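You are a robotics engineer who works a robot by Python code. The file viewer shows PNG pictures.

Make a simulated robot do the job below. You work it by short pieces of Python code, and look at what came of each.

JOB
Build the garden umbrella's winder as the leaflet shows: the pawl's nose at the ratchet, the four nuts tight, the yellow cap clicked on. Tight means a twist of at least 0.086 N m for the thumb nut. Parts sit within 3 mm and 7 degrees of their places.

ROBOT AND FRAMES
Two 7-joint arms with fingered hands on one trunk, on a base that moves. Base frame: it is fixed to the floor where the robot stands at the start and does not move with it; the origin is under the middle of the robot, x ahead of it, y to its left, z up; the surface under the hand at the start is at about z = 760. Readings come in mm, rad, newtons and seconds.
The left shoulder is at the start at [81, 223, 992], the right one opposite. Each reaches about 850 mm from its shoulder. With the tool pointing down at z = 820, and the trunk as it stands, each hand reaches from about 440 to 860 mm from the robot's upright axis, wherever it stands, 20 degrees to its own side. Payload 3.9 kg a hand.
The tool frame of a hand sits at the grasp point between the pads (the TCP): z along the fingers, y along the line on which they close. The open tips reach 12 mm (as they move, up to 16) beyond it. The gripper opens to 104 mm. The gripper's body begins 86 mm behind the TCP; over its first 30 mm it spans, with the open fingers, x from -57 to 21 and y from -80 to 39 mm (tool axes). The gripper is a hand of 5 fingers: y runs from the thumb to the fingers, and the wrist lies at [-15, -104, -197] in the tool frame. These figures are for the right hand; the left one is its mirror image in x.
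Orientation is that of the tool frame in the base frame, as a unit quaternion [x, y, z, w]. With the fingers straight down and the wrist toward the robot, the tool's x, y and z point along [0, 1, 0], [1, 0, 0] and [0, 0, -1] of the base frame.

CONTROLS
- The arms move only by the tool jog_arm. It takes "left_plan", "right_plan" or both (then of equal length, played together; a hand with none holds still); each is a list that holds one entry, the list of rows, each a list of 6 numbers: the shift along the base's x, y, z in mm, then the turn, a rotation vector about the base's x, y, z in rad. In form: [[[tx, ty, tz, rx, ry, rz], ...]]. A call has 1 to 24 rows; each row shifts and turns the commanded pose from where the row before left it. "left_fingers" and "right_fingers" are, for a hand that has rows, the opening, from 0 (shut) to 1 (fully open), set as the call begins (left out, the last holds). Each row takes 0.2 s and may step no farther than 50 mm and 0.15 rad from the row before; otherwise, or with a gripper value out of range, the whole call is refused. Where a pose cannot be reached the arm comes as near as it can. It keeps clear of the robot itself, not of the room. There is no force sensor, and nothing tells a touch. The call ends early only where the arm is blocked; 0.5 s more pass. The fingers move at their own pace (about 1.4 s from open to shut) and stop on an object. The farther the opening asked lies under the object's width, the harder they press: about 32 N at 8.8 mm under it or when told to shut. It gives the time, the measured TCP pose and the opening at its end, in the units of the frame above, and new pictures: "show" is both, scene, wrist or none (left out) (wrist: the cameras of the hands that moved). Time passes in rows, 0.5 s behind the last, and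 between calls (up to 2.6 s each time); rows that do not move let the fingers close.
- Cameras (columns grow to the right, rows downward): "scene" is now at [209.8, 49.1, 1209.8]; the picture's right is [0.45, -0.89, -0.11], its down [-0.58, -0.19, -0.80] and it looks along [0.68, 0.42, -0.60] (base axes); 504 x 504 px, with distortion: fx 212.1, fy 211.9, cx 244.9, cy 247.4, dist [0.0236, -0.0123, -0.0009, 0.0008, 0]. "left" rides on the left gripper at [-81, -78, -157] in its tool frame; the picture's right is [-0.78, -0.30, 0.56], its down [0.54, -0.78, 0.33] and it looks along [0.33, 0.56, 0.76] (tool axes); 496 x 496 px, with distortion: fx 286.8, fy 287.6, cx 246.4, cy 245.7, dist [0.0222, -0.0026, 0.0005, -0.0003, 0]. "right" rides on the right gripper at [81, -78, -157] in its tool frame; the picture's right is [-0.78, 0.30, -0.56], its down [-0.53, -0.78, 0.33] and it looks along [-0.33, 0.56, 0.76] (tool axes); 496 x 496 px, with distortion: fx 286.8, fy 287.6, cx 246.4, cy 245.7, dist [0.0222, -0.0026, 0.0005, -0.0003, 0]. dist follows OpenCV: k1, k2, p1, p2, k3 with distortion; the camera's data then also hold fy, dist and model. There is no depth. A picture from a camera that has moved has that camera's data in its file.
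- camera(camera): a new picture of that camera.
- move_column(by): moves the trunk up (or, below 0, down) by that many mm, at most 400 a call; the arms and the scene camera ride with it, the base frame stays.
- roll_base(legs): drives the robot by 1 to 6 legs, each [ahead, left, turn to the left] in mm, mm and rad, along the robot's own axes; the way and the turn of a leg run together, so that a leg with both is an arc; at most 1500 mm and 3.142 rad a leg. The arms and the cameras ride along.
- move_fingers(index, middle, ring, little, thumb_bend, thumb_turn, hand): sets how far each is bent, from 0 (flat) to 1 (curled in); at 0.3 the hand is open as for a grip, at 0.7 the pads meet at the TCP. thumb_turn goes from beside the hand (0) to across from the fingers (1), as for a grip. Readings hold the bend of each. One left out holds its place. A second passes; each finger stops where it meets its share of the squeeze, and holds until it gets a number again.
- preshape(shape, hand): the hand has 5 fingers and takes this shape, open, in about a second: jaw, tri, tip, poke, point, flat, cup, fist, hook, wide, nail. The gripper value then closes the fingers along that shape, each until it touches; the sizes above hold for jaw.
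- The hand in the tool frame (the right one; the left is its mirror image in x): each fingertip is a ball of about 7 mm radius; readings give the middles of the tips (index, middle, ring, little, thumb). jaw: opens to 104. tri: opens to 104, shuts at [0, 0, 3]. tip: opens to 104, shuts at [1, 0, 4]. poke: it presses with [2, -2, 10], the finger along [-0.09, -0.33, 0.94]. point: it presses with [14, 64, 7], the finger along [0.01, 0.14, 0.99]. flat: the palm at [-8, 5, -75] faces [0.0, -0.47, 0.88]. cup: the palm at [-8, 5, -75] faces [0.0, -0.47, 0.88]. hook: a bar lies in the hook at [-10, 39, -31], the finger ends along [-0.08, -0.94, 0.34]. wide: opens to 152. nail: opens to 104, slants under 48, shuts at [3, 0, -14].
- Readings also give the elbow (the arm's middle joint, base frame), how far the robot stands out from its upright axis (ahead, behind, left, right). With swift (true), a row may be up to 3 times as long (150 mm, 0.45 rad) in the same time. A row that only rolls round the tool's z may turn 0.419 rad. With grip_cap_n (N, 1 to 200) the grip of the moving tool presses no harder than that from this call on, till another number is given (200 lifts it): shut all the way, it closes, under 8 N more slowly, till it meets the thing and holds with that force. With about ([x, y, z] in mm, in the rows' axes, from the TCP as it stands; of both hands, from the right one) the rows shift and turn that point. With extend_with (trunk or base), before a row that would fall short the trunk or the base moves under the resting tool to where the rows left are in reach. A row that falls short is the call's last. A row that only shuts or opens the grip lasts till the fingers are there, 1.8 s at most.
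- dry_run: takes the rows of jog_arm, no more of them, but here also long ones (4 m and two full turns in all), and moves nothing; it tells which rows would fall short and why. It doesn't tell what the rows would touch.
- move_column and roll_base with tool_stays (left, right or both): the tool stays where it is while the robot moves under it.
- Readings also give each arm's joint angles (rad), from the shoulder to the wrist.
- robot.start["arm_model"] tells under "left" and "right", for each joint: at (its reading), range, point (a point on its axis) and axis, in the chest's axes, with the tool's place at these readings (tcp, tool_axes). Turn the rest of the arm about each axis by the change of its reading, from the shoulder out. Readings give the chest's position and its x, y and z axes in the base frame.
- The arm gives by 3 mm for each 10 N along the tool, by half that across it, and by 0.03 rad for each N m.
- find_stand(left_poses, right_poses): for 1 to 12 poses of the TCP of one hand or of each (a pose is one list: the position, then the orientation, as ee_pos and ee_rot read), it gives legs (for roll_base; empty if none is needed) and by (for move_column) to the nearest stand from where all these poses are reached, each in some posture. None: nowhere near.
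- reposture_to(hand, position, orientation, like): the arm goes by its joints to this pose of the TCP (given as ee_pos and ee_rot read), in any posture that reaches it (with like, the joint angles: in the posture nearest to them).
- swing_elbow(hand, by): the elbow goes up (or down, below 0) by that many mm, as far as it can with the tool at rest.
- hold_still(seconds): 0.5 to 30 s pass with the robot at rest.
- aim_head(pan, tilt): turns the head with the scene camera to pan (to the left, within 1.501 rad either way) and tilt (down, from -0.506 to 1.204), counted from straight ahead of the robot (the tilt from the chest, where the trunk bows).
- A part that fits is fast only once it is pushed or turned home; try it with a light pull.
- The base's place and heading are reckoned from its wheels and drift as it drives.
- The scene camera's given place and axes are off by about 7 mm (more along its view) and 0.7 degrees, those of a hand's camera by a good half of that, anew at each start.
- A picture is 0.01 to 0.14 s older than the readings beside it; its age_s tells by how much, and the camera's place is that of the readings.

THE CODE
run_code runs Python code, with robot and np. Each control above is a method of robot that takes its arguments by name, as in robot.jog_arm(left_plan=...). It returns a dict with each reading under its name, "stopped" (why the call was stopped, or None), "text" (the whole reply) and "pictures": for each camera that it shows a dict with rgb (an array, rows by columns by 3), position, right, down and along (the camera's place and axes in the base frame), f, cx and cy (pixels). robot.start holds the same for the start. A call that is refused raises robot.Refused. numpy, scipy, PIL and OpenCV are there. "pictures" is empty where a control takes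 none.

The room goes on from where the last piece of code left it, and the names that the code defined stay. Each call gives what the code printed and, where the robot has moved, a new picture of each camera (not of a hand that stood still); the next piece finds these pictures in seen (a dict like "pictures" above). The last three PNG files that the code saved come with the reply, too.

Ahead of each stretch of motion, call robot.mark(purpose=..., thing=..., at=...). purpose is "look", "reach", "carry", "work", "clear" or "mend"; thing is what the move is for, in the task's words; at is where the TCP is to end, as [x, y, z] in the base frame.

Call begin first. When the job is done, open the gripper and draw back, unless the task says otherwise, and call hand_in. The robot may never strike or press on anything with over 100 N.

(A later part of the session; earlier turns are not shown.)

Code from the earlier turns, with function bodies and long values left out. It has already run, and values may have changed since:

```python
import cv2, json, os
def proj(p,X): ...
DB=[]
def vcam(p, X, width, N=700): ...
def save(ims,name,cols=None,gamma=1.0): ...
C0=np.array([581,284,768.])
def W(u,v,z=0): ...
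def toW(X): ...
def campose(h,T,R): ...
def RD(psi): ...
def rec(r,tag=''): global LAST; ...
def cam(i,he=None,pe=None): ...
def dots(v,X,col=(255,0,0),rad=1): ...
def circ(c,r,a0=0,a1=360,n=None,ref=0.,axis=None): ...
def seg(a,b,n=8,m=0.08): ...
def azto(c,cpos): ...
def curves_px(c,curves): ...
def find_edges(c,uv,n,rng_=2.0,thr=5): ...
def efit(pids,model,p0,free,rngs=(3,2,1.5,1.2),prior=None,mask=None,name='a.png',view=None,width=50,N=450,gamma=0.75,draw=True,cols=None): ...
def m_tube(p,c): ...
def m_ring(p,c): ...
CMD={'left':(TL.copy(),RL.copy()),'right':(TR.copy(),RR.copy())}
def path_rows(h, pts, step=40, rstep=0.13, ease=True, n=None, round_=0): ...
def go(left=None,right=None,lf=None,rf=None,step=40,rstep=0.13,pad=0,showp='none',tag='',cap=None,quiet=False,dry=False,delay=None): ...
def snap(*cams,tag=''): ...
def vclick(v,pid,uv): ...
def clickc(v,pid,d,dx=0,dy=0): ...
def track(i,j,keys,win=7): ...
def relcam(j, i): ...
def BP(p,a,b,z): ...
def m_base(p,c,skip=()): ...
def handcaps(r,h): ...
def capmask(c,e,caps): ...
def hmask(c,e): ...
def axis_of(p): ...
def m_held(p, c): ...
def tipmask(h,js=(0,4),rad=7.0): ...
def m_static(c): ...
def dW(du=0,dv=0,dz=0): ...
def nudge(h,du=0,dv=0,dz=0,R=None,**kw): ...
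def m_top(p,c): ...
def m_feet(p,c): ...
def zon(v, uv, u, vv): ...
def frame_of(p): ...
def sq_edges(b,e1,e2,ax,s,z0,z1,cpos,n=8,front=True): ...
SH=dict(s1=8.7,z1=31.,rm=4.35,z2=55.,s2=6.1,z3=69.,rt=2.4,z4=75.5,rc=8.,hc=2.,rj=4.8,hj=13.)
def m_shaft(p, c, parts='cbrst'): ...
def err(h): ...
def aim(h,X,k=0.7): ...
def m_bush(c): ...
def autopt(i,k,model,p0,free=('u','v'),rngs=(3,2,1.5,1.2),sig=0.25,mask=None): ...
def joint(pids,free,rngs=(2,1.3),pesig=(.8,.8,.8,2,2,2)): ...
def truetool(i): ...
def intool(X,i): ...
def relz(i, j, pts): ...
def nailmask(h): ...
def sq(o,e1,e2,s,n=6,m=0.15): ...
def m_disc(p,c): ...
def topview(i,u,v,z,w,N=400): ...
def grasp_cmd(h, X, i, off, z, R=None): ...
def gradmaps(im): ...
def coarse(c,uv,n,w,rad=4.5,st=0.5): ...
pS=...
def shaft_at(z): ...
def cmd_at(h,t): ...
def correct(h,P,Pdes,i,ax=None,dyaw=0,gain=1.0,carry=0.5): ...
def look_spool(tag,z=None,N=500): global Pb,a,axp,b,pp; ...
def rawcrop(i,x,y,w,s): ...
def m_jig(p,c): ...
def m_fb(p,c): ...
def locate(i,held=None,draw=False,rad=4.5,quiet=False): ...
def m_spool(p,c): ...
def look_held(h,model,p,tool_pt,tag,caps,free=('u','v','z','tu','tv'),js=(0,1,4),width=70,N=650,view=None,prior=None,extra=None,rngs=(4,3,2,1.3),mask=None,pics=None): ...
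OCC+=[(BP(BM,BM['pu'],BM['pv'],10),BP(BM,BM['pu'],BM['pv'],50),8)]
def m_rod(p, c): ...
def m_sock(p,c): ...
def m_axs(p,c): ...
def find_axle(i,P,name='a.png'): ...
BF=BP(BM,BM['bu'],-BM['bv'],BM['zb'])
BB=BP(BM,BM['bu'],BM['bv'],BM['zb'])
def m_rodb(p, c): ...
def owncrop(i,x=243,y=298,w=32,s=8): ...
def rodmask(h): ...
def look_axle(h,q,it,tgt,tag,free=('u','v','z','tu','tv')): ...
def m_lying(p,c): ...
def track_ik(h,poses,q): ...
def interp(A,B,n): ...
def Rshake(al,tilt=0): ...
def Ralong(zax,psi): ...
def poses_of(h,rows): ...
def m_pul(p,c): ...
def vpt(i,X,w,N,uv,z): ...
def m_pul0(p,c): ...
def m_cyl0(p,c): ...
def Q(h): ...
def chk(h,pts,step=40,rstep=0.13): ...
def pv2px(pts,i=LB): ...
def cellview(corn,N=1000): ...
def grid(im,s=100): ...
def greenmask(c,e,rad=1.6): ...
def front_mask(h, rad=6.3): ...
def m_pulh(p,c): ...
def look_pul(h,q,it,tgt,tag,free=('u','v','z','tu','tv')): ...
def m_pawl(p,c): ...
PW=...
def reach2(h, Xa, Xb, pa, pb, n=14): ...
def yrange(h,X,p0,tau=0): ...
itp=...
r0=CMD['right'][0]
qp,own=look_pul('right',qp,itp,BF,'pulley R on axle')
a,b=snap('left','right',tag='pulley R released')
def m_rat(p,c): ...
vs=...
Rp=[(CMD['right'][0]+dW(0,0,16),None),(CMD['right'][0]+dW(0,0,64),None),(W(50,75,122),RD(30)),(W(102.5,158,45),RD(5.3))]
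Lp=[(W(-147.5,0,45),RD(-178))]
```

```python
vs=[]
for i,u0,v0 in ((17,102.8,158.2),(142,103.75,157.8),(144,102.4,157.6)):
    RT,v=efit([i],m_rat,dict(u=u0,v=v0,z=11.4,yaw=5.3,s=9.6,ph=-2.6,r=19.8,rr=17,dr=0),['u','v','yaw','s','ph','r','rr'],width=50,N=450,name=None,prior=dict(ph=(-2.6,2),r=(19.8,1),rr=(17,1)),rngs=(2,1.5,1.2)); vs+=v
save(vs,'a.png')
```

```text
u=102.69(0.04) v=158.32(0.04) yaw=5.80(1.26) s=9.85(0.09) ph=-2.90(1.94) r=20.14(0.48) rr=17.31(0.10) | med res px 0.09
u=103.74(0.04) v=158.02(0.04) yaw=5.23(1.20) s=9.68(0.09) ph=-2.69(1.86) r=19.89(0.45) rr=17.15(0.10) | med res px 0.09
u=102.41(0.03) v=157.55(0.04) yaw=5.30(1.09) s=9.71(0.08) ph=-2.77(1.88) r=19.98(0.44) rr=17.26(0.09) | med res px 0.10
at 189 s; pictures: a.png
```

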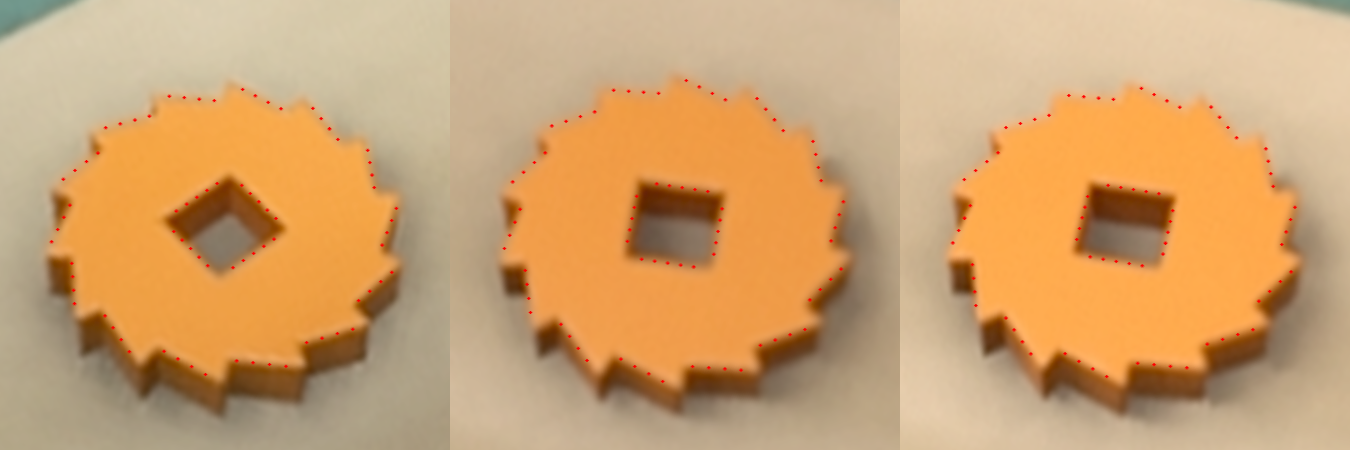

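```python
robot.mark(purpose='reach',thing='the ratchet and the pawl',at=list(W(102.5,158,42).round()))
r0=CMD['right'][0]
r=go(right=[(r0+dW(0,0,16),None),(r0+dW(0,0,64),None)],left=[(W(-149.5,42,83),RD(-96))],step={'right':[16,25],'left':30},quiet=True) if False else None
Rp=[(r0+dW(0,0,16),None),(r0+dW(0,0,64),None),(W(50,75,122),RD(30)),(W(102.5,158,42),RD(5.4))]
Lp=[(W(-149,30,70),RD(-125)),(W(-147.5,-2.5,42),RD(-179))]
r=go(right=Rp,left=Lp,step={'right':[16,25,35,25],'left':30},rstep=0.14,rf=0.22)
rec(robot.preshape(shape='tip',hand='left'))
a,b=snap('left','right',tag='pre ratchet, pawl')
RT2,v1=efit([b],m_rat,dict(RT,u=102.5,v=158),['u','v'],width=60,N=550,name=None,rngs=(7,5,3),mask=tipmask('right',(0,1,4)))
RT2,v1=efit([b],m_rat,RT2,['u','v','yaw'],width=60,N=550,name=None,rngs=(2,1.5,1.2),mask=tipmask('right',(0,1,4)))
PW0={k:v for k,v in PW.items() if k!='bot'}
PW2,v2=efit([a],m_pawl,dict(PW0,z=11.6),['u','v'],width=60,N=550,name=None,rngs=(6,4,3))
PW2,v2=efit([a],m_pawl,PW2,['u','v','yaw'],width=60,N=550,name=None)
save(v1+v2,'a.png')
```

```text
left t 193.2 W [-147.1   -0.8   42. ] psi -178.8 tilt 0.3 w 22.1 q [2.012, 0.122, -2.124, 0.644, 2.407, -2.0, -2.651] stopped None
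   err(meas-cmd) uvz [0.4 1.7 0. ] rot mrad [-4.  1.  4.] tips [[-8.9, 19.0, 4.8], [9.4, 20.0, 4.1], [-0.4, -19.7, 3.3]]
right t 193.2 W [104.4 156.4  43.4] psi 5.5 tilt 0.1 w 22.0 q [1.763, 0.321, -1.388, 1.051, 1.044, -1.166, 0.681] stopped None
   err(meas-cmd) uvz [ 1.9 -1.6  1.4] rot mrad [-2.  1.  1.] tips [[9.1, 17.7, 3.7], [-7.9, 17.9, 4.1], [-0.1, -19.8, 2.6]]
pic 163 left pre ratchet, pawl
pic 164 right pre ratchet, pawl
u=102.42(0.05) v=158.06(0.05) | med res px 0.10
u=102.33(0.05) v=158.04(0.05) yaw=6.91(0.39) | med res px 0.09
u=-148.00(0.06) v=1.09(0.05) | med res px 0.20
u=-148.00(0.07) v=1.10(0.06) yaw=-27.48(0.42) | med res px 0.19
at 194 s; pictures: scene, right, left, a.png
```

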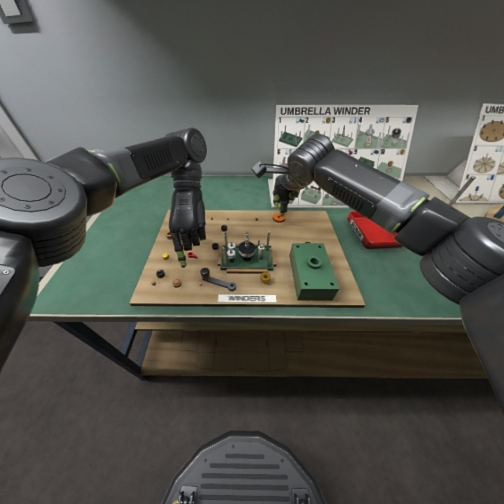

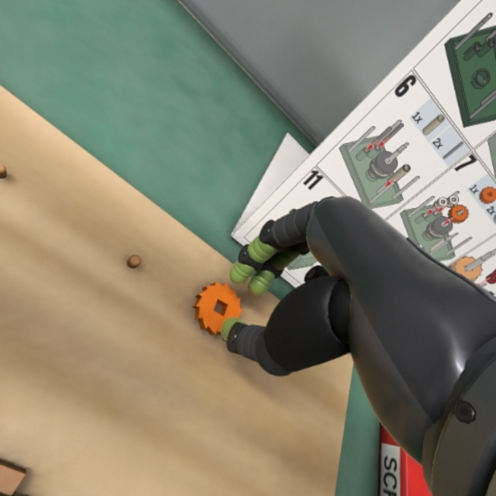

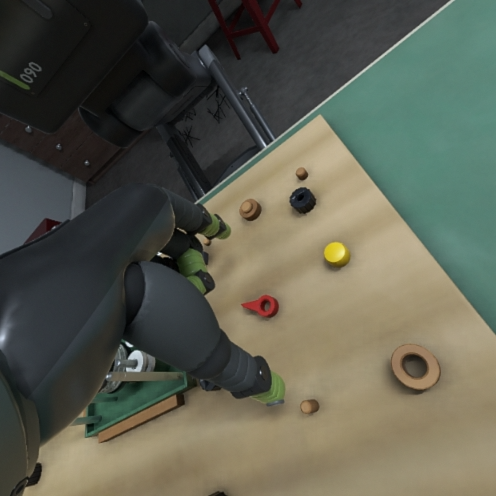

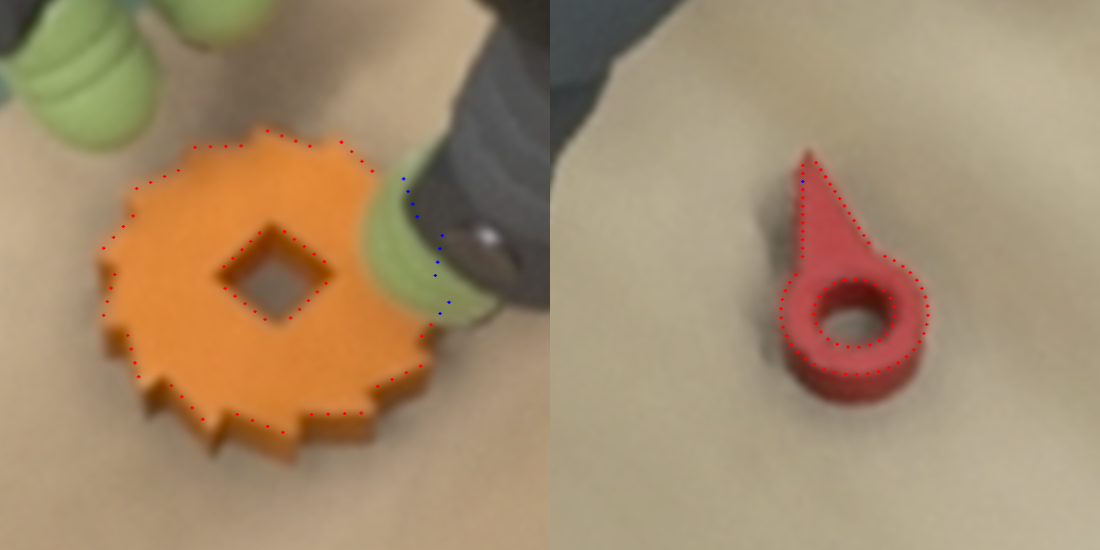

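```python
RT3,v1=efit([164],m_rat,RT2,['u','v','z','yaw'],width=60,N=550,name=None,rngs=(2,1.5,1.2),mask=tipmask('right',(4,)))
v0=locate(163,draw=True)
PW3,v2=efit([163],m_pawl,dict(PW2,u=-147.5,v=-0.9),['u','v'],width=40,N=550,name=None,rngs=(4,3,2))
PW3,v2=efit([163],m_pawl,PW3,['u','v','yaw','r','ri','L','k'],width=40,N=550,name=None)
save(v1+v2,'a.png'); save([v0],'b.png')
for i in (163,164): print(toW(truetool(i)[0]).round(1))
print(intool(W(RT3['u'],RT3['v'],RT3['z']),164),intool(W(PW3['u'],PW3['v'],PW3['z']),163))
```

```text
u=102.95(0.38) v=158.76(0.44) z=9.81(0.98) yaw=5.82(0.81) | med res px 0.09
locate 163 left [-1.4 -0.4  0.8 -0.5 -0.  -0.7] n 17 score 0.80 med px 0.10
u=-147.41(0.06) v=-0.69(0.05) | med res px 0.18
u=-147.59(0.05) v=-0.75(0.05) yaw=-26.05(0.38) r=7.72(0.05) ri=4.42(0.06) L=25.29(1.03) k=0.20(0.02) | med res px 0.10
[-146.8   -2.3   42.9]
[103.1 157.5  42.4]
[ 0.09452414  1.32057043 32.58997554] [-0.87476521 -1.65586226 31.26511635]
at 194 s; pictures: a.png, b.png
```

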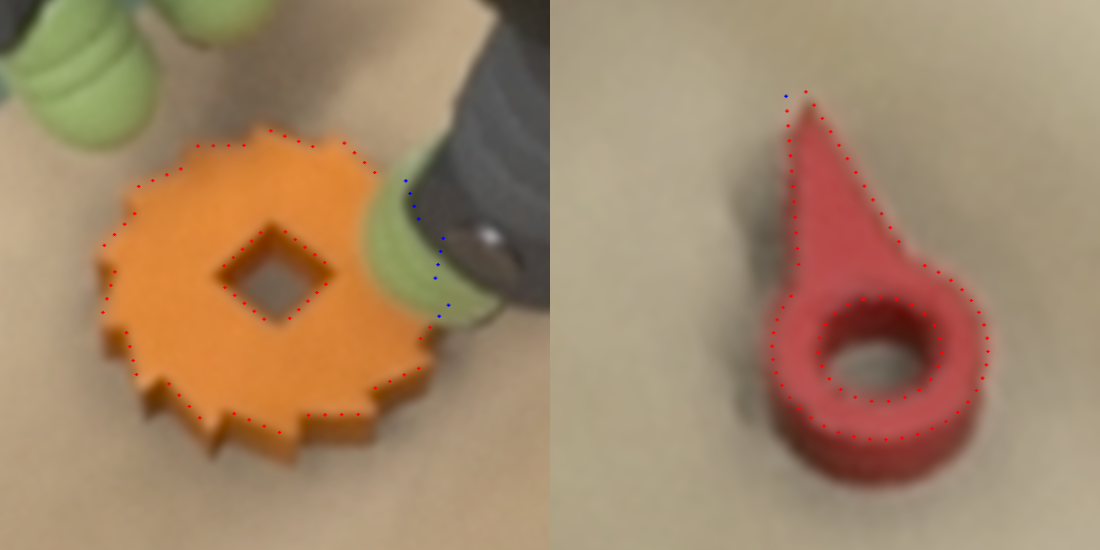

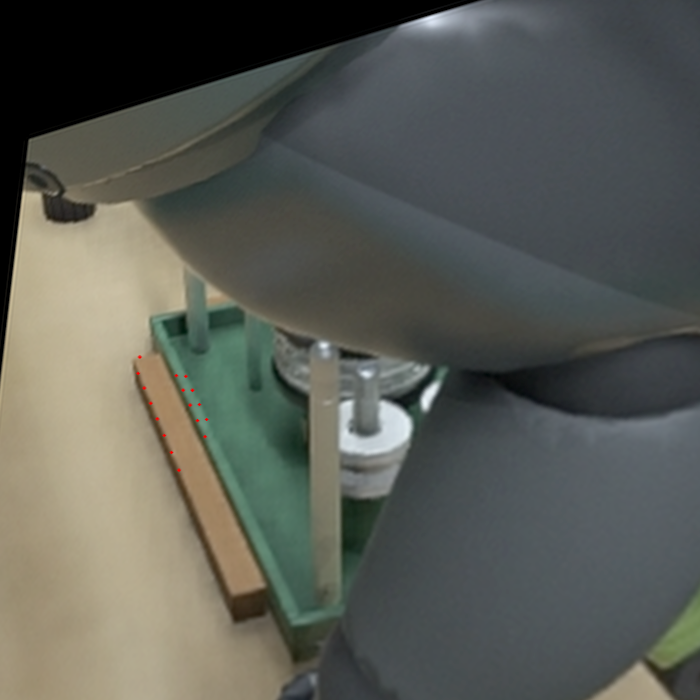

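```python
TL_=CMD['left'][0].copy(); TL_[2]=C0[2]+14.6
TR_=CMD['right'][0]+dW(-0.3,0.6,0); TR_[2]=C0[2]+14.4
robot.mark(purpose='reach',thing='the ratchet and the pawl',at=list(TR_.round()))
r=go(left=[(TL_+dW(0,0,12),None),(TL_,None)],right=[(TR_+dW(0,0,12),None),(TR_,None)],lf=0.26,rf=0.5,step=[4,4],cap=10)
a,b=snap('left','right',tag='ratchet, pawl between')
PW4,v1=efit([a],m_pawl,dict(PW2,u=-147.5,v=-0.5),['u','v'],mask=tipmask('left'),width=60,N=600,name=None,rngs=(6,4,3,2))
RT4,v2=efit([b],m_rat,dict(RT2,yaw=5.5),['u','v'],width=80,N=600,name=None,rngs=(5,3,2,1.5),mask=tipmask('right',(0,1,4)))
save(v1+v2,'a.png')
print(intool(W(RT4['u'],RT4['v'],RT4['z']),b),intool(W(PW4['u'],PW4['v'],PW4['z']),a))
```

```text
left t 196.0 W [-146.3   -0.7   17.9] psi -178.8 tilt 0.3 w 26.0 q [1.962, 0.119, -2.115, 0.635, 2.375, -1.963, -2.658] stopped None
   err(meas-cmd) uvz [1.2 1.8 3.3] rot mrad [-4.  1.  4.] tips [[-1.5, 18.3, 2.9], [8.7, -4.0, -48.3], [0.6, -18.0, 2.9]]
right t 196.0 W [101.8 157.7  16.4] psi 5.5 tilt 0.2 w 51.0 q [1.716, 0.319, -1.393, 1.045, 1.012, -1.124, 0.691] stopped None
   err(meas-cmd) uvz [-0.4 -0.9  2. ] rot mrad [-3. -0.  1.] tips [[9.4, 32.7, 3.5], [-8.3, 33.6, 3.9], [0.2, -34.1, 2.4]]
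pic 165 left ratchet, pawl between
pic 166 right ratchet, pawl between
u=-146.57(0.06) v=-0.62(0.06) | med res px 0.18
u=101.43(0.04) v=157.17(0.04) | med res px 0.10
[ 0.43941693 -0.5295614   4.99896129] [-0.26571897 -0.07947402  6.2988307 ]
at 196 s; pictures: scene, right, left, a.png
```

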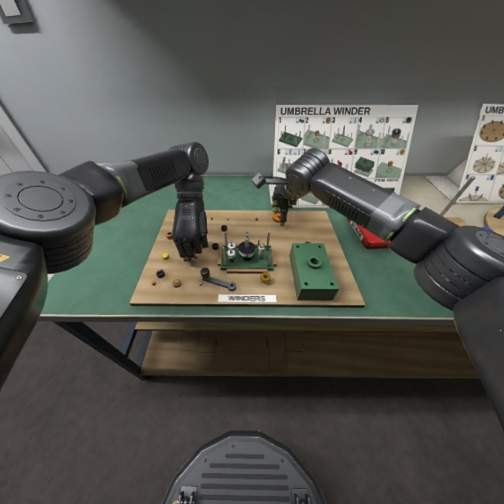

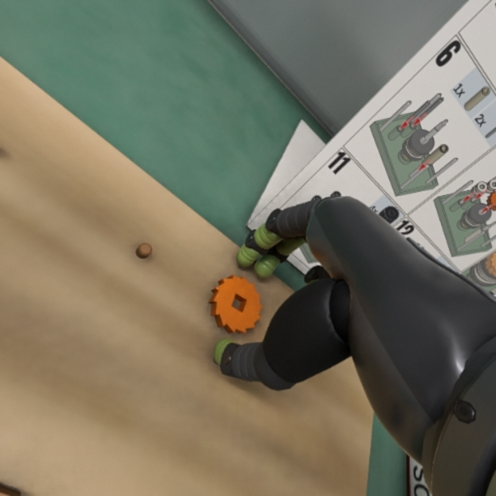

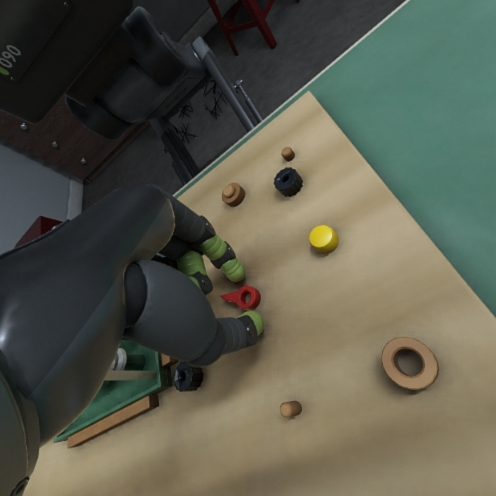

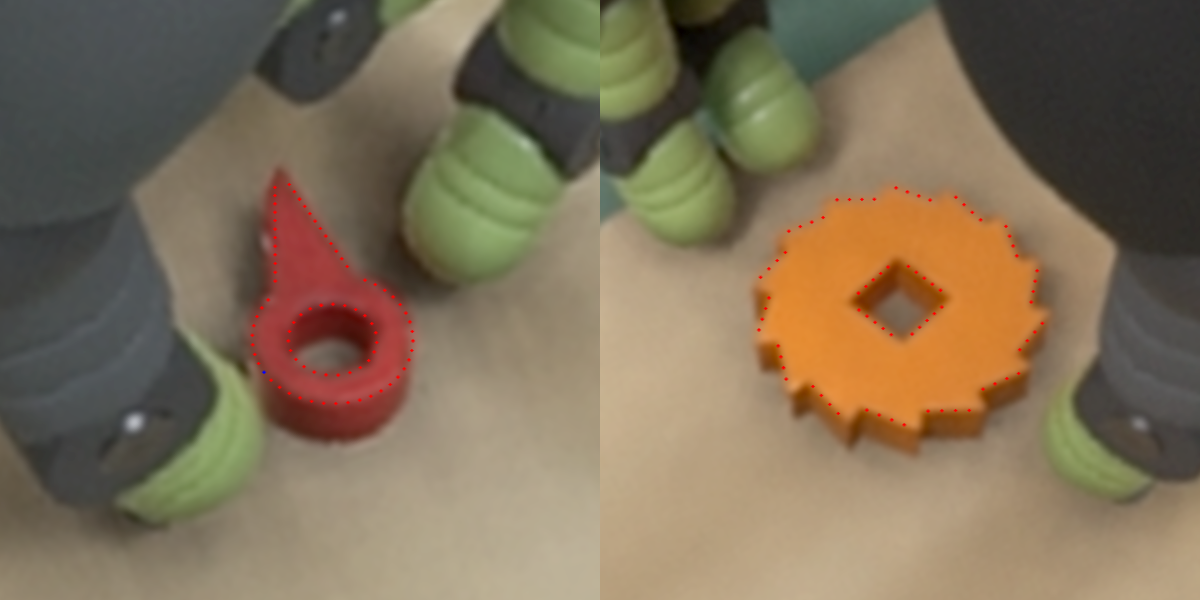

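```python
r=go(left=[(CMD['left'][0]+dW(0,0,-1.2),None)],right=[(CMD['right'][0]+dW(0,0,-0.5),None)],lf=0,rf=0,cap=8,pad=4)
a,b=snap('left','right',tag='ratchet, pawl gripped')
PW5,v1=efit([a],m_pawl,PW4,['u','v','yaw'],mask=tipmask('left'),width=50,N=600,name=None,rngs=(4,3,2))
RT5,v2=efit([b],m_rat,RT4,['u','v','yaw'],width=70,N=600,name=None,rngs=(4,3,2,1.5),mask=tipmask('right',(0,1,4)))
save(v1+v2,'a.png')
print(intool(W(RT5['u'],RT5['v'],RT5['z']),b),intool(W(PW5['u'],PW5['v'],PW5['z']),a))
```

```text
left t 197.6 W [-145.9   -2.6   16.6] psi -178.8 tilt 0.3 w 10.5 q [1.96, 0.115, -2.114, 0.63, 2.375, -1.967, -2.66] stopped None
   err(meas-cmd) uvz [ 1.6 -0.1  3.2] rot mrad [-4.  1.  4.] tips [[-0.2, 13.1, 3.7], [8.5, -4.5, -51.2], [0.9, -11.5, 3.2]]
right t 197.6 W [102.2 159.5  16.9] psi 5.4 tilt 0.3 w 29.6 q [1.716, 0.318, -1.393, 1.04, 1.009, -1.121, 0.691] stopped None
   err(meas-cmd) uvz [-0.   0.9  3. ] rot mrad [-1. -4. -0.] tips [[8.5, 22.7, 4.8], [-8.7, 19.4, 3.7], [0.0, -26.8, 3.4]]
pic 167 left ratchet, pawl gripped
pic 168 right ratchet, pawl gripped
u=-145.62(0.17) v=0.49(0.14) yaw=-44.55(0.78) | med res px 0.62
u=101.62(0.04) v=157.76(0.04) yaw=5.41(0.35) | med res px 0.09
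[ 0.71211176 -1.71326649  5.49176836] [ 0.31305629 -3.056577    4.9959856 ]
at 198 s; pictures: scene, right, left, a.png
```

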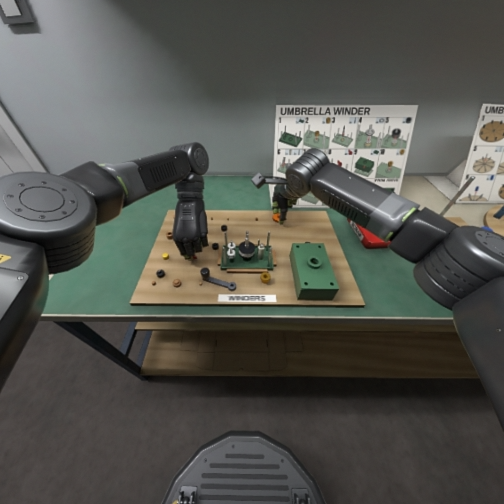

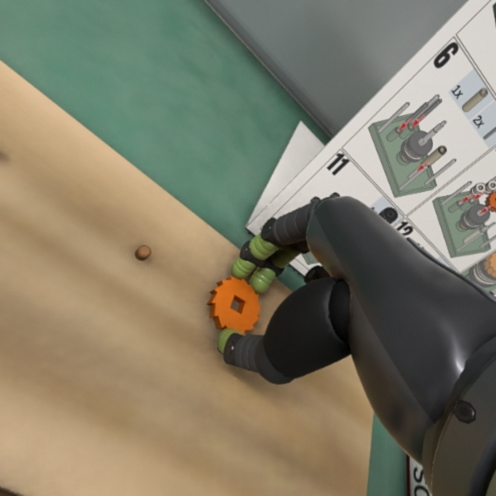

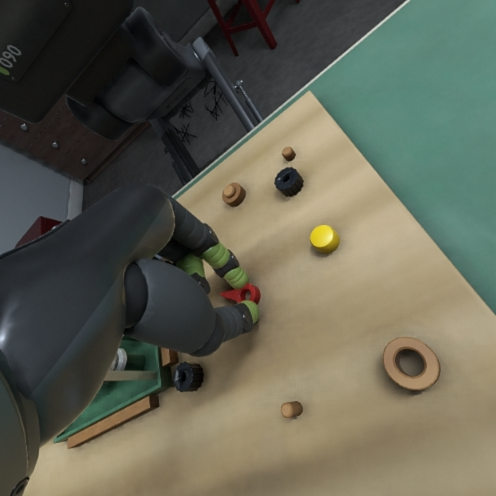

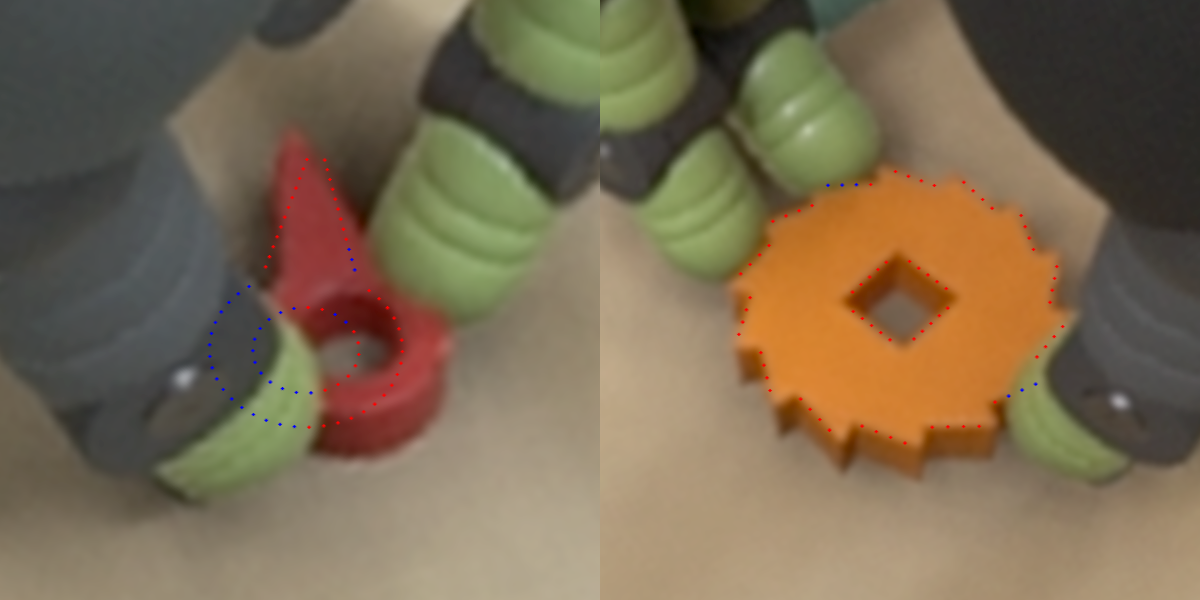

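```python
robot.mark(purpose='carry',thing='the ratchet',at=list(W(2,-10,122).round()))
r=go(left=[(CMD['left'][0]+dW(0,0,14),None)],right=[(CMD['right'][0]+dW(0,0,14),None)],step=5)
a,b=snap('left','right',tag='ratchet, pawl lifted')
def at_tool(i,it): T,R=truetool(i); return toW(T+R@np.array(it,float))
X=at_tool(a,[-0.3,0.5,4.5]); PW5,v1=efit([a],m_pawl,dict(PW4,u=X[0],v=X[1],z=X[2],yaw=-28,tu=0,tv=0),['u','v'],mask=front_mask('left'),width=50,N=600,name=None,rngs=(4,3,2))
PW5,v1=efit([a],m_pawl,PW5,['u','v','yaw','tu','tv'],mask=front_mask('left'),width=50,N=600,name=None,rngs=(2,1.5,1.2))
X=at_tool(b,[0.7,-1.7,5.5]); RT5,v2=efit([b],m_rat,dict(RT5,u=X[0],v=X[1],z=X[2],tu=0,tv=0),['u','v','yaw','tu','tv'],width=70,N=600,name=None,rngs=(3,2,1.5),mask=tipmask('right',(0,1,4)))
save(v1+v2,'a.png')
print(intool(W(RT5['u'],RT5['v'],RT5['z']),b),intool(W(PW5['u'],PW5['v'],PW5['z']),a))
```

```text
left t 198.9 W [-146.    -0.7   30.8] psi -178.8 tilt 0.3 w 10.1 q [1.981, 0.124, -2.098, 0.642, 2.374, -1.984, -2.648] stopped None
   err(meas-cmd) uvz [1.5 1.8 3.4] rot mrad [-4.  1.  4.] tips [[-2.3, 5.9, 1.8], [9.3, -2.1, -57.7], [-0.4, -10.2, 1.6]]
right t 198.9 W [102.2 158.8  28.8] psi 5.5 tilt 0.3 w 28.8 q [1.735, 0.316, -1.381, 1.047, 1.021, -1.152, 0.684] stopped None
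   err(meas-cmd) uvz [-0.   0.2  0.9] rot mrad [-4.  1.  1.] tips [[9.2, 21.1, 4.8], [-9.1, 19.4, 4.3], [0.0, -25.5, 2.0]]
pic 169 left ratchet, pawl lifted
pic 170 right ratchet, pawl lifted
u=-147.30(0.13) v=0.58(0.16) | med res px 0.24
u=-147.59(0.21) v=1.12(0.26) yaw=-31.27(2.09) tu=-21.38(3.44) tv=-32.76(3.96) | med res px 0.13
u=101.42(0.04) v=156.33(0.05) yaw=5.99(0.52) tu=1.89(0.51) tv=-1.93(0.53) | med res px 0.09
[ 0.99730441 -2.3752376   5.50008146] [-1.53788526 -1.88689468  4.49072806]
at 199 s; pictures: scene, right, left, a.png
```

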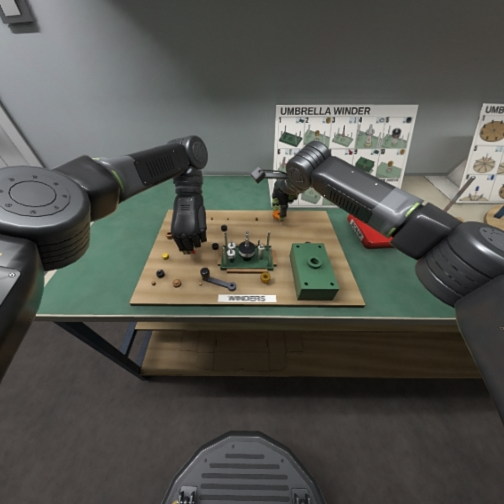

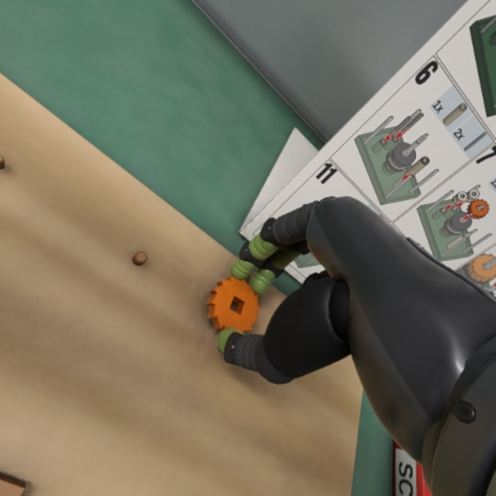

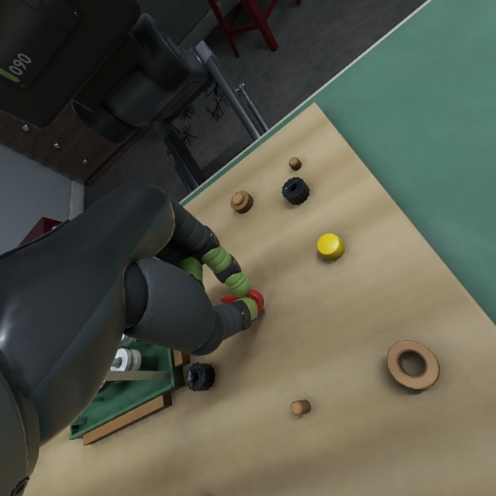

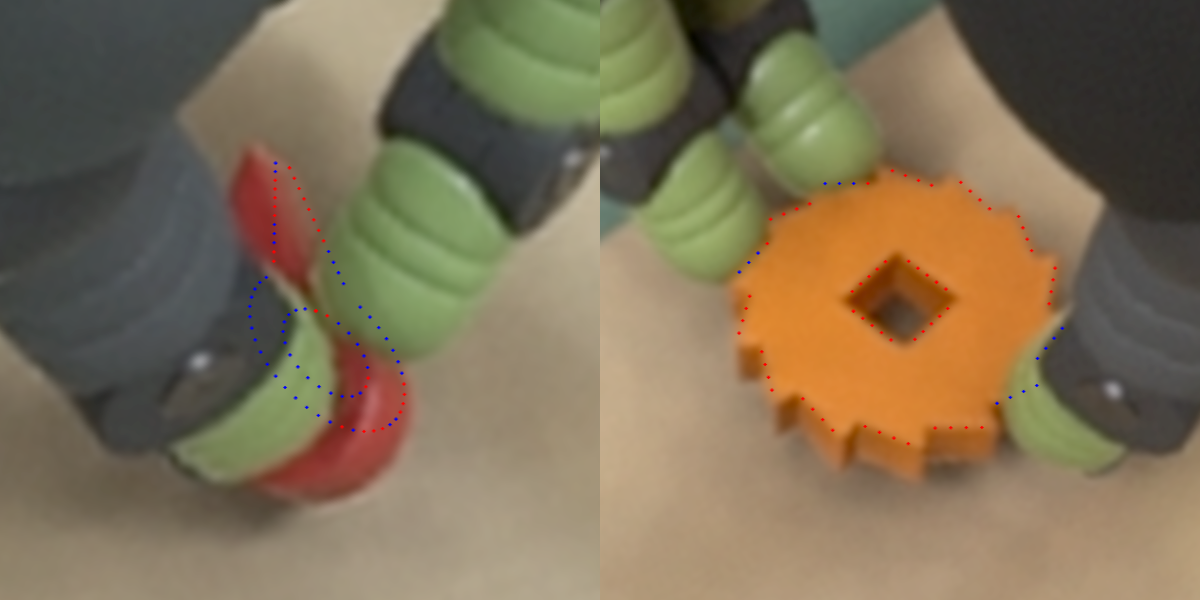

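```python
s_,=snap('scene',tag='pawl?')
vs=[]
for i in (165,167,169):
    v=vcam(cam(i),W(-143,-3,11),55,520); vs.append(v)
pp_,vv_=efit([169],m_pawl,dict(PW4,u=-147.5,v=-0.9,z=11.6,yaw=-27.4),[],width=55,N=520,name=None)
save(vs+vv_+[vcam(cam(s_),W(-143,-3,20),120,520),vcam(cam(170),W(-143,-3,20),120,520)],'a.png',3,0.8)
print(LAST['left_bend'],DB[167]['read']['left_bend'],DB[165]['read']['left_bend'])
```

```text
pic 171 scene pawl?
[0.71, 1.0, 1.0, 1.0, 0.67, 1.0] [0.65, 0.96, 0.98, 1.0, 0.66, 1.0] [0.61, 0.94, 0.95, 0.97, 0.61, 1.0]
at 199 s; pictures: a.png
```

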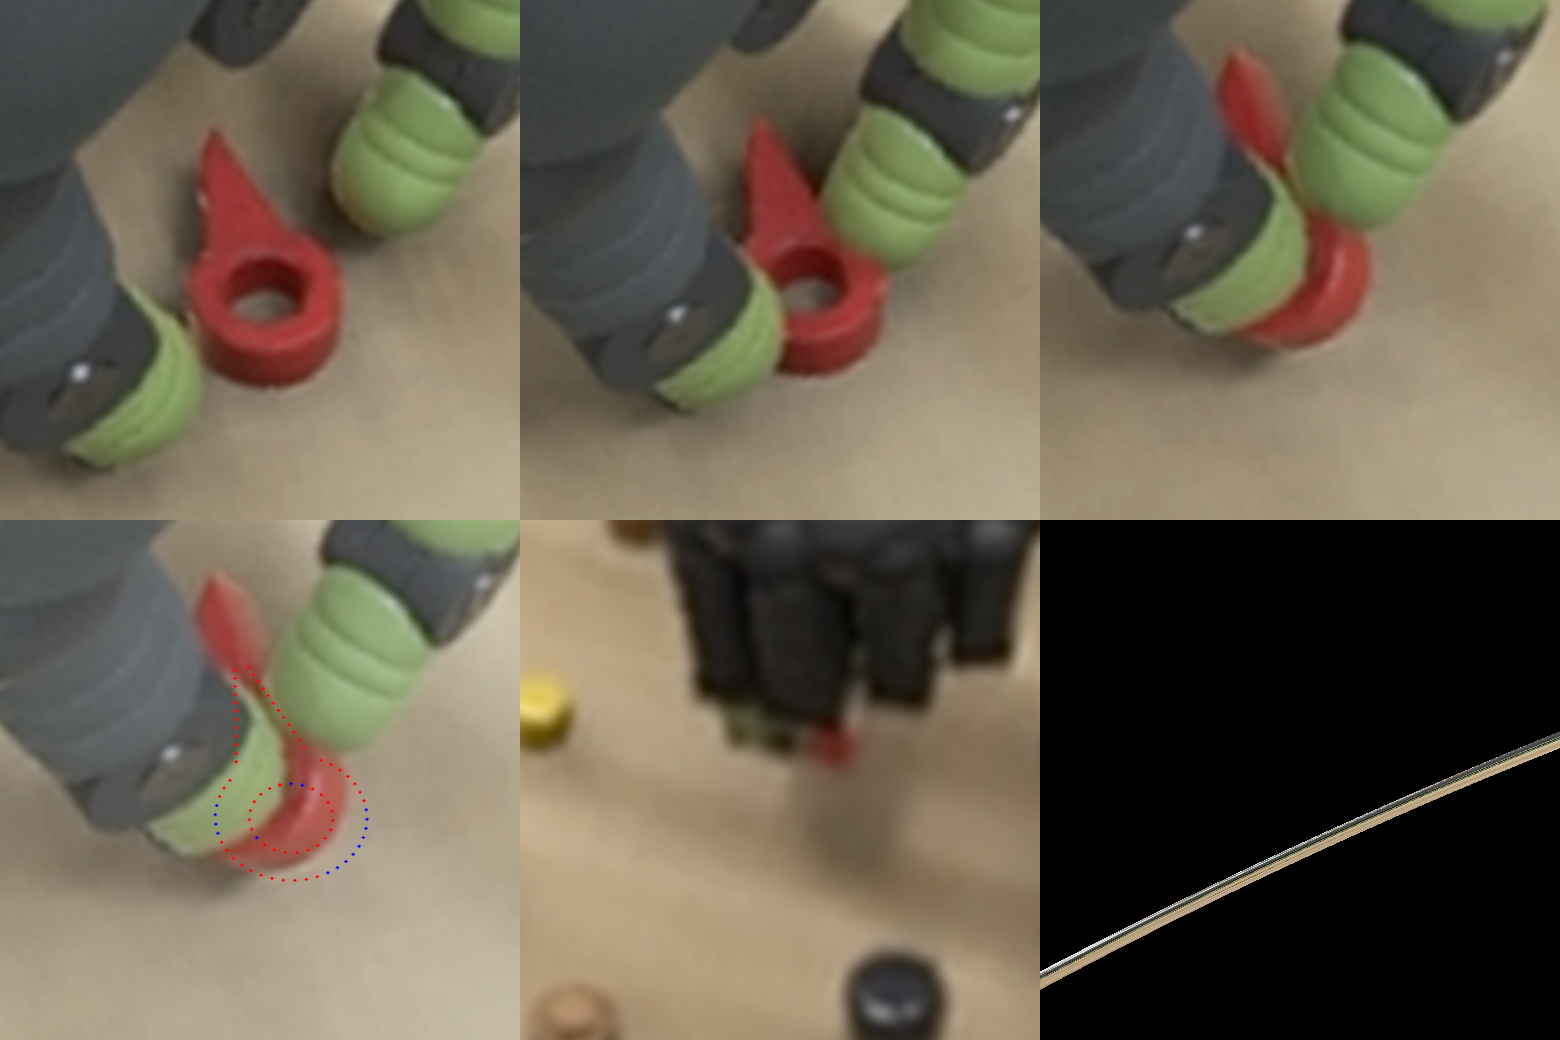

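```python
im=DB[169]['rgb'].copy()
for psi in (-75,-60,-45,-30):
    for z in (16,30,):
        c=campose('left',W(-147,-1,z),RD(psi)); uv=proj(c,np.array([W(2,-10,115),W(2,-10,50)])); print(psi,z,uv.round().tolist())
        cv2.line(im,tuple(uv[0].astype(int)),tuple(uv[1].astype(int)),(255,0,0) if z==16 else (0,255,255),2)
save([im],'a.png')
print(pS,SH); print(OCC)
```

```text
-75 16 [[150.0, 29.0], [218.0, 105.0]]
-75 30 [[168.0, 49.0], [229.0, 117.0]]
-60 16 [[197.0, -11.0], [260.0, 83.0]]
-60 30 [[214.0, 14.0], [270.0, 97.0]]
-45 16 [[255.0, -50.0], [311.0, 67.0]]
-45 30 [[271.0, -18.0], [319.0, 84.0]]
-30 16 [[331.0, -86.0], [371.0, 63.0]]
-30 30 [[342.0, -42.0], [377.0, 83.0]]
{'s1': 8.85, 'z1': 31.0, 'rm': 4.32, 'z2': 55.0, 's2': 5.95, 'z3': 69.0, 'rt': 2.7, 'z4': np.float64(73.66776951893767), 'rc': 8.4, 'hc': 2.0, 'rj': 4.85, 'hj': 15.0, 'u': np.float64(2.0761531020237407), 'v': np.float64(-10.006449777448857), 'z': np.float64(26.905364079550036), 'yaw': np.float64(-0.9511336315462868), 'tu': np.float64(-0.11389350336096889), 'tv': np.float64(-0.016046984169128854), 'parts': 'brst'} {'s1': 8.85, 'z1': 31.0, 'rm': 4.32, 'z2': 55.0, 's2': 5.95, 'z3': 69.0, 'rt': 2.7, 'z4': 74.3, 'rc': 8.4, 'hc': 2.0, 'rj': 4.85, 'hj': 15.0}
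[(array([571.37692627, 280.62413686, 816.        ]), array([571.37692627, 280.62413686, 872.        ]), 7), (array([571.37692627, 280.62413686, 806.        ]), array([571.37692627, 280.62413686, 806.        ]), 23), (array([576.48326052, 244.81059076, 778.        ]), array([576.48326052, 244.81059076, 818.        ]), 8)]
at 199 s; pictures: a.png
```

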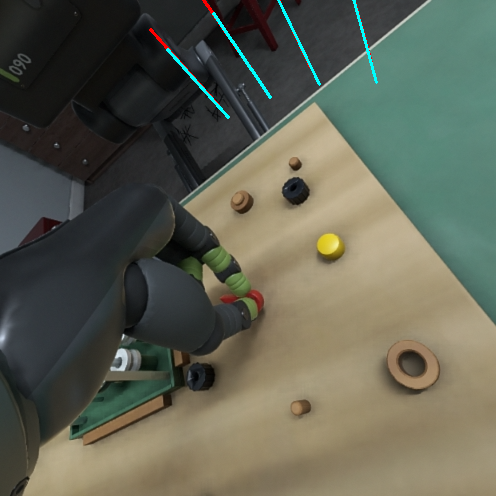

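```python
robot.mark(purpose='mend',thing='the pawl',at=list(W(-147,-1,20).round()))
r0=CMD['right'][0]; l0=CMD['left'][0]
TR_=W(2,-10,121)-RD(-1.4)@np.array([1.0,-2.4,0])
Rp=[(r0+dW(-8,-12,45),None),(W(45,60,126),RD(0.5)),(TR_+dW(0,0,4),RD(-1.4)),(TR_,None)]
Lp=[(W(-147,-1,26),RD(-85)),(W(-147,-1,19.8),None)]
r=go(right=Rp,left=Lp,step={'right':[16,24,20,4],'left':3})
r=go(left=[],lf=0.27,pad=2)
a,b=snap('left','right',tag='pawl laid down; ratchet over shaft')
for i in (a,b): locate(i,('right',[([0,0,8],[0,0,9],22)]))
save([vcam(cam(a),W(-147,0,10),70,600),topview(a,-147,2,11.6,60,600)],'a.png',gamma=0.8)
```

```text
left t 203.0 W [-144.9    0.5   21. ] psi -84.8 tilt 0.2 w 4.1 q [2.044, 0.695, -1.939, 1.403, 2.334, -0.983, -1.044] stopped None
   err(meas-cmd) uvz [2.1 1.5 1.2] rot mrad [ 2. -2.  3.] tips [[-2.1, 6.4, 3.7], [9.2, -2.7, -58.7], [-0.3, -9.4, 2.7]]
right t 203.0 W [  3.5  -6.8 123.6] psi -1.3 tilt 0.3 w 29.0 q [1.922, 0.302, -1.386, 1.67, 1.045, -1.639, 1.319] stopped None
   err(meas-cmd) uvz [0.4 0.9 2.6] rot mrad [-4. -2.  2.] tips [[9.2, 21.1, 4.8], [-7.9, 20.4, 3.8], [-1.3, -25.8, 2.7]]
left t 204.9 W [-146.8    1.3   20.9] psi -84.8 tilt 0.2 w 28.2 q [2.044, 0.695, -1.939, 1.403, 2.332, -0.981, -1.044] stopped None
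   err(meas-cmd) uvz [0.2 2.3 1.1] rot mrad [ 2. -2.  3.] tips [[0.3, 21.8, 4.2], [8.5, -4.4, -47.9], [0.0, -22.2, 3.0]]
pic 172 left pawl laid down; ratchet over shaft
pic 173 right pawl laid down; ratchet over shaft
locate 172 left [-1.5 -1.7 -0.1 -0.8  0.3  0. ] n 308 score 0.56 med px 0.21
locate 173 right [-0.1  0.7 -0.2  1.6 -0.4  0.7] n 271 score 0.55 med px 0.18
at 205 s; pictures: scene, right, left, a.png
```

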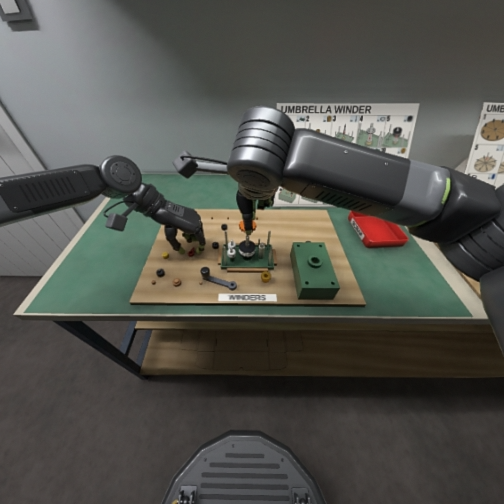

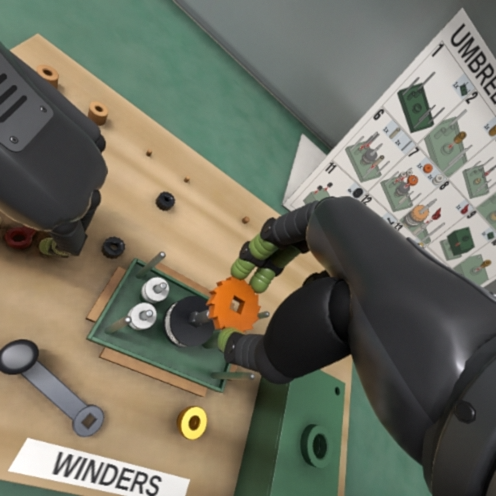

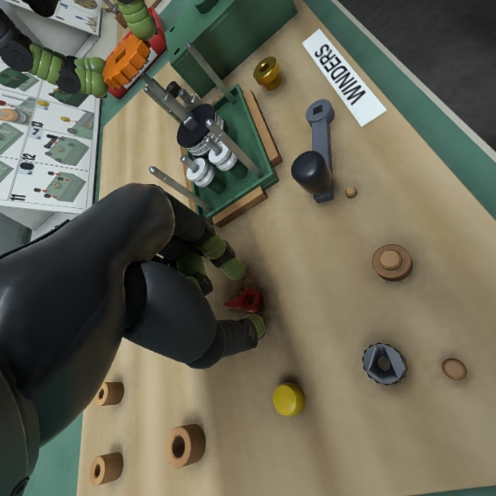

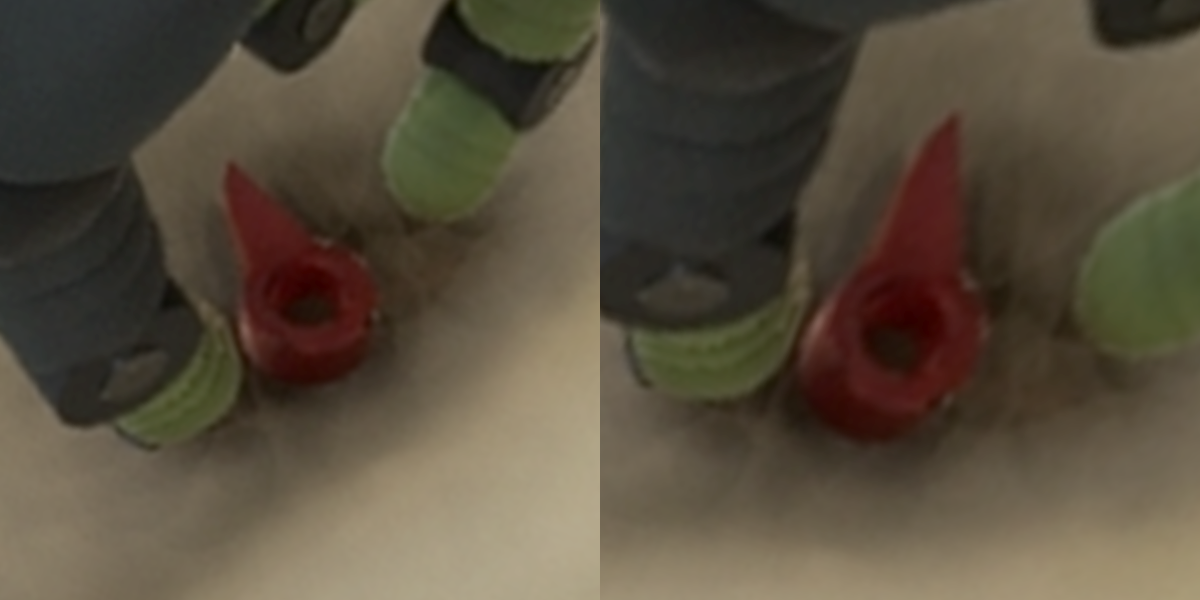

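```python
PW6,v1=efit([a],m_pawl,dict(PW4,u=-145.8,v=0.8,z=11.6,yaw=80),['u','v','yaw'],mask=tipmask('left'),width=50,N=500,name=None,rngs=(3,2,1.5),gamma=0.6)
print(intool(W(PW6['u'],PW6['v'],PW6['z']),a))
def look_rat(q,tag,pics=None,free=('u','v','z','yaw','tu','tv'),it=(1,-2.4,5.5)):
    a,b=pics or snap('left','right',tag=tag)
    if not pics:
        for i in (a,b): locate(i,('right',[([0,0,8],[0,0,9],22)]))
    X=at_tool(b,it)
    q,vs=efit([b],m_rat,dict(q,u=X[0],v=X[1],z=X[2]),['u','v','yaw'],mask=tipmask('right',(0,1,4)),rngs=(3,2,1.5),draw=False)
    q,vs=efit([a,b],m_rat,q,list(free),mask=tipmask('right',(0,1,4)),rngs=(2,1.5,1.2),width=65,N=650,name=None,view=W(2,-10,X[2]-5))
    for v in vs: dots(v,np.vstack(m_shaft(dict(pS,parts='brst'),v)),(0,255,255))
    save(vs,'a.png'); T,R=truetool(b)
    print('guess',X.round(2),'bottom',toW(W(q['u'],q['v'],q['z'])-6*axis_of(q)).round(2),'in tool',intool(W(q['u'],q['v'],q['z']),b).round(1),'true-cmd',toW(C0+T-CMD['right'][0]).round(1))
    return q,b
RT6,own=look_rat(dict(RT5,yaw=-1),'',pics=(a,b)); save(v1,'b.png')
```

```text
u=-146.45(0.15) v=-0.88(0.17) yaw=78.77(0.97) | med res px 0.22
[-0.36458975 -1.19994207  9.2097253 ]
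u=1.60(0.05) v=-8.86(0.07) yaw=-2.58(0.50) | med res px 0.18
u=1.62(0.06) v=-8.81(0.05) z=117.82(0.05) yaw=-0.27(0.44) tu=-0.53(0.18) tv=-3.17(0.22) | med res px 0.12
guess [  1.63  -9.08 117.85] bottom [  1.68  -8.48 111.83] in tool [ 1.  -2.1  5.5] true-cmd [-0.4  0.9  2.4]
at 205 s; pictures: a.png, b.png
```

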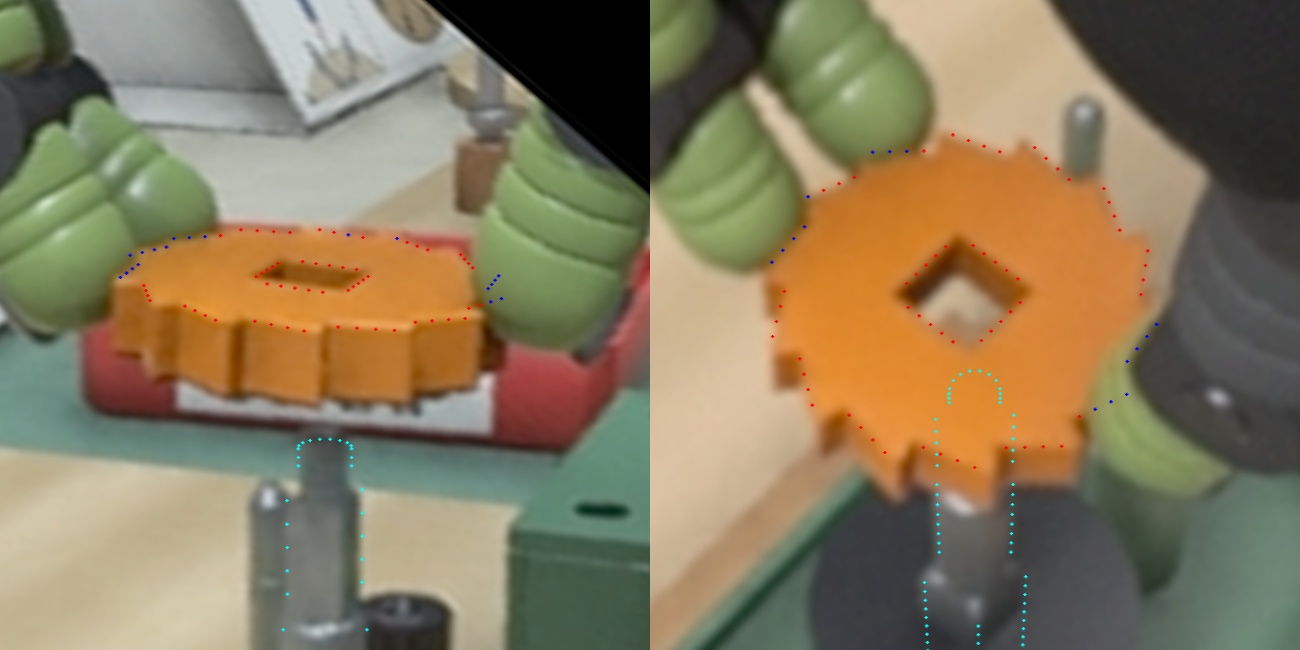

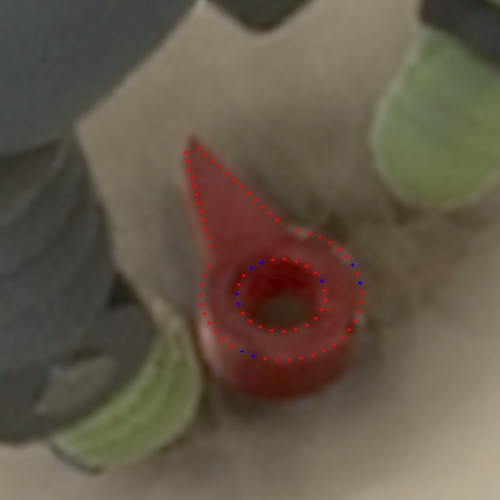

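```python
vs=[]
for i,z,w in ((172,57,26),(173,57,26),(153,57,26),(172,90,30),(173,85,26),(153,90,30)):
    v=vcam(cam(i),shaft_at(z),w,440); v['rgb']=(255*(v['rgb']/255.)**.6).astype(np.uint8)
    e1,e2,ax=frame_of(pS)
    for zz,s in ((49.3,9.56),(57.9,8.85),(82,5.95),(95.9,5.95)):
        dots(v,np.vstack(sq(shaft_at(zz),e1,e2,s,2,0)),(255,0,0),2)
    vs.append(v)
save(vs,'a.png',3)
```

```text
at 205 s; pictures: a.png
```

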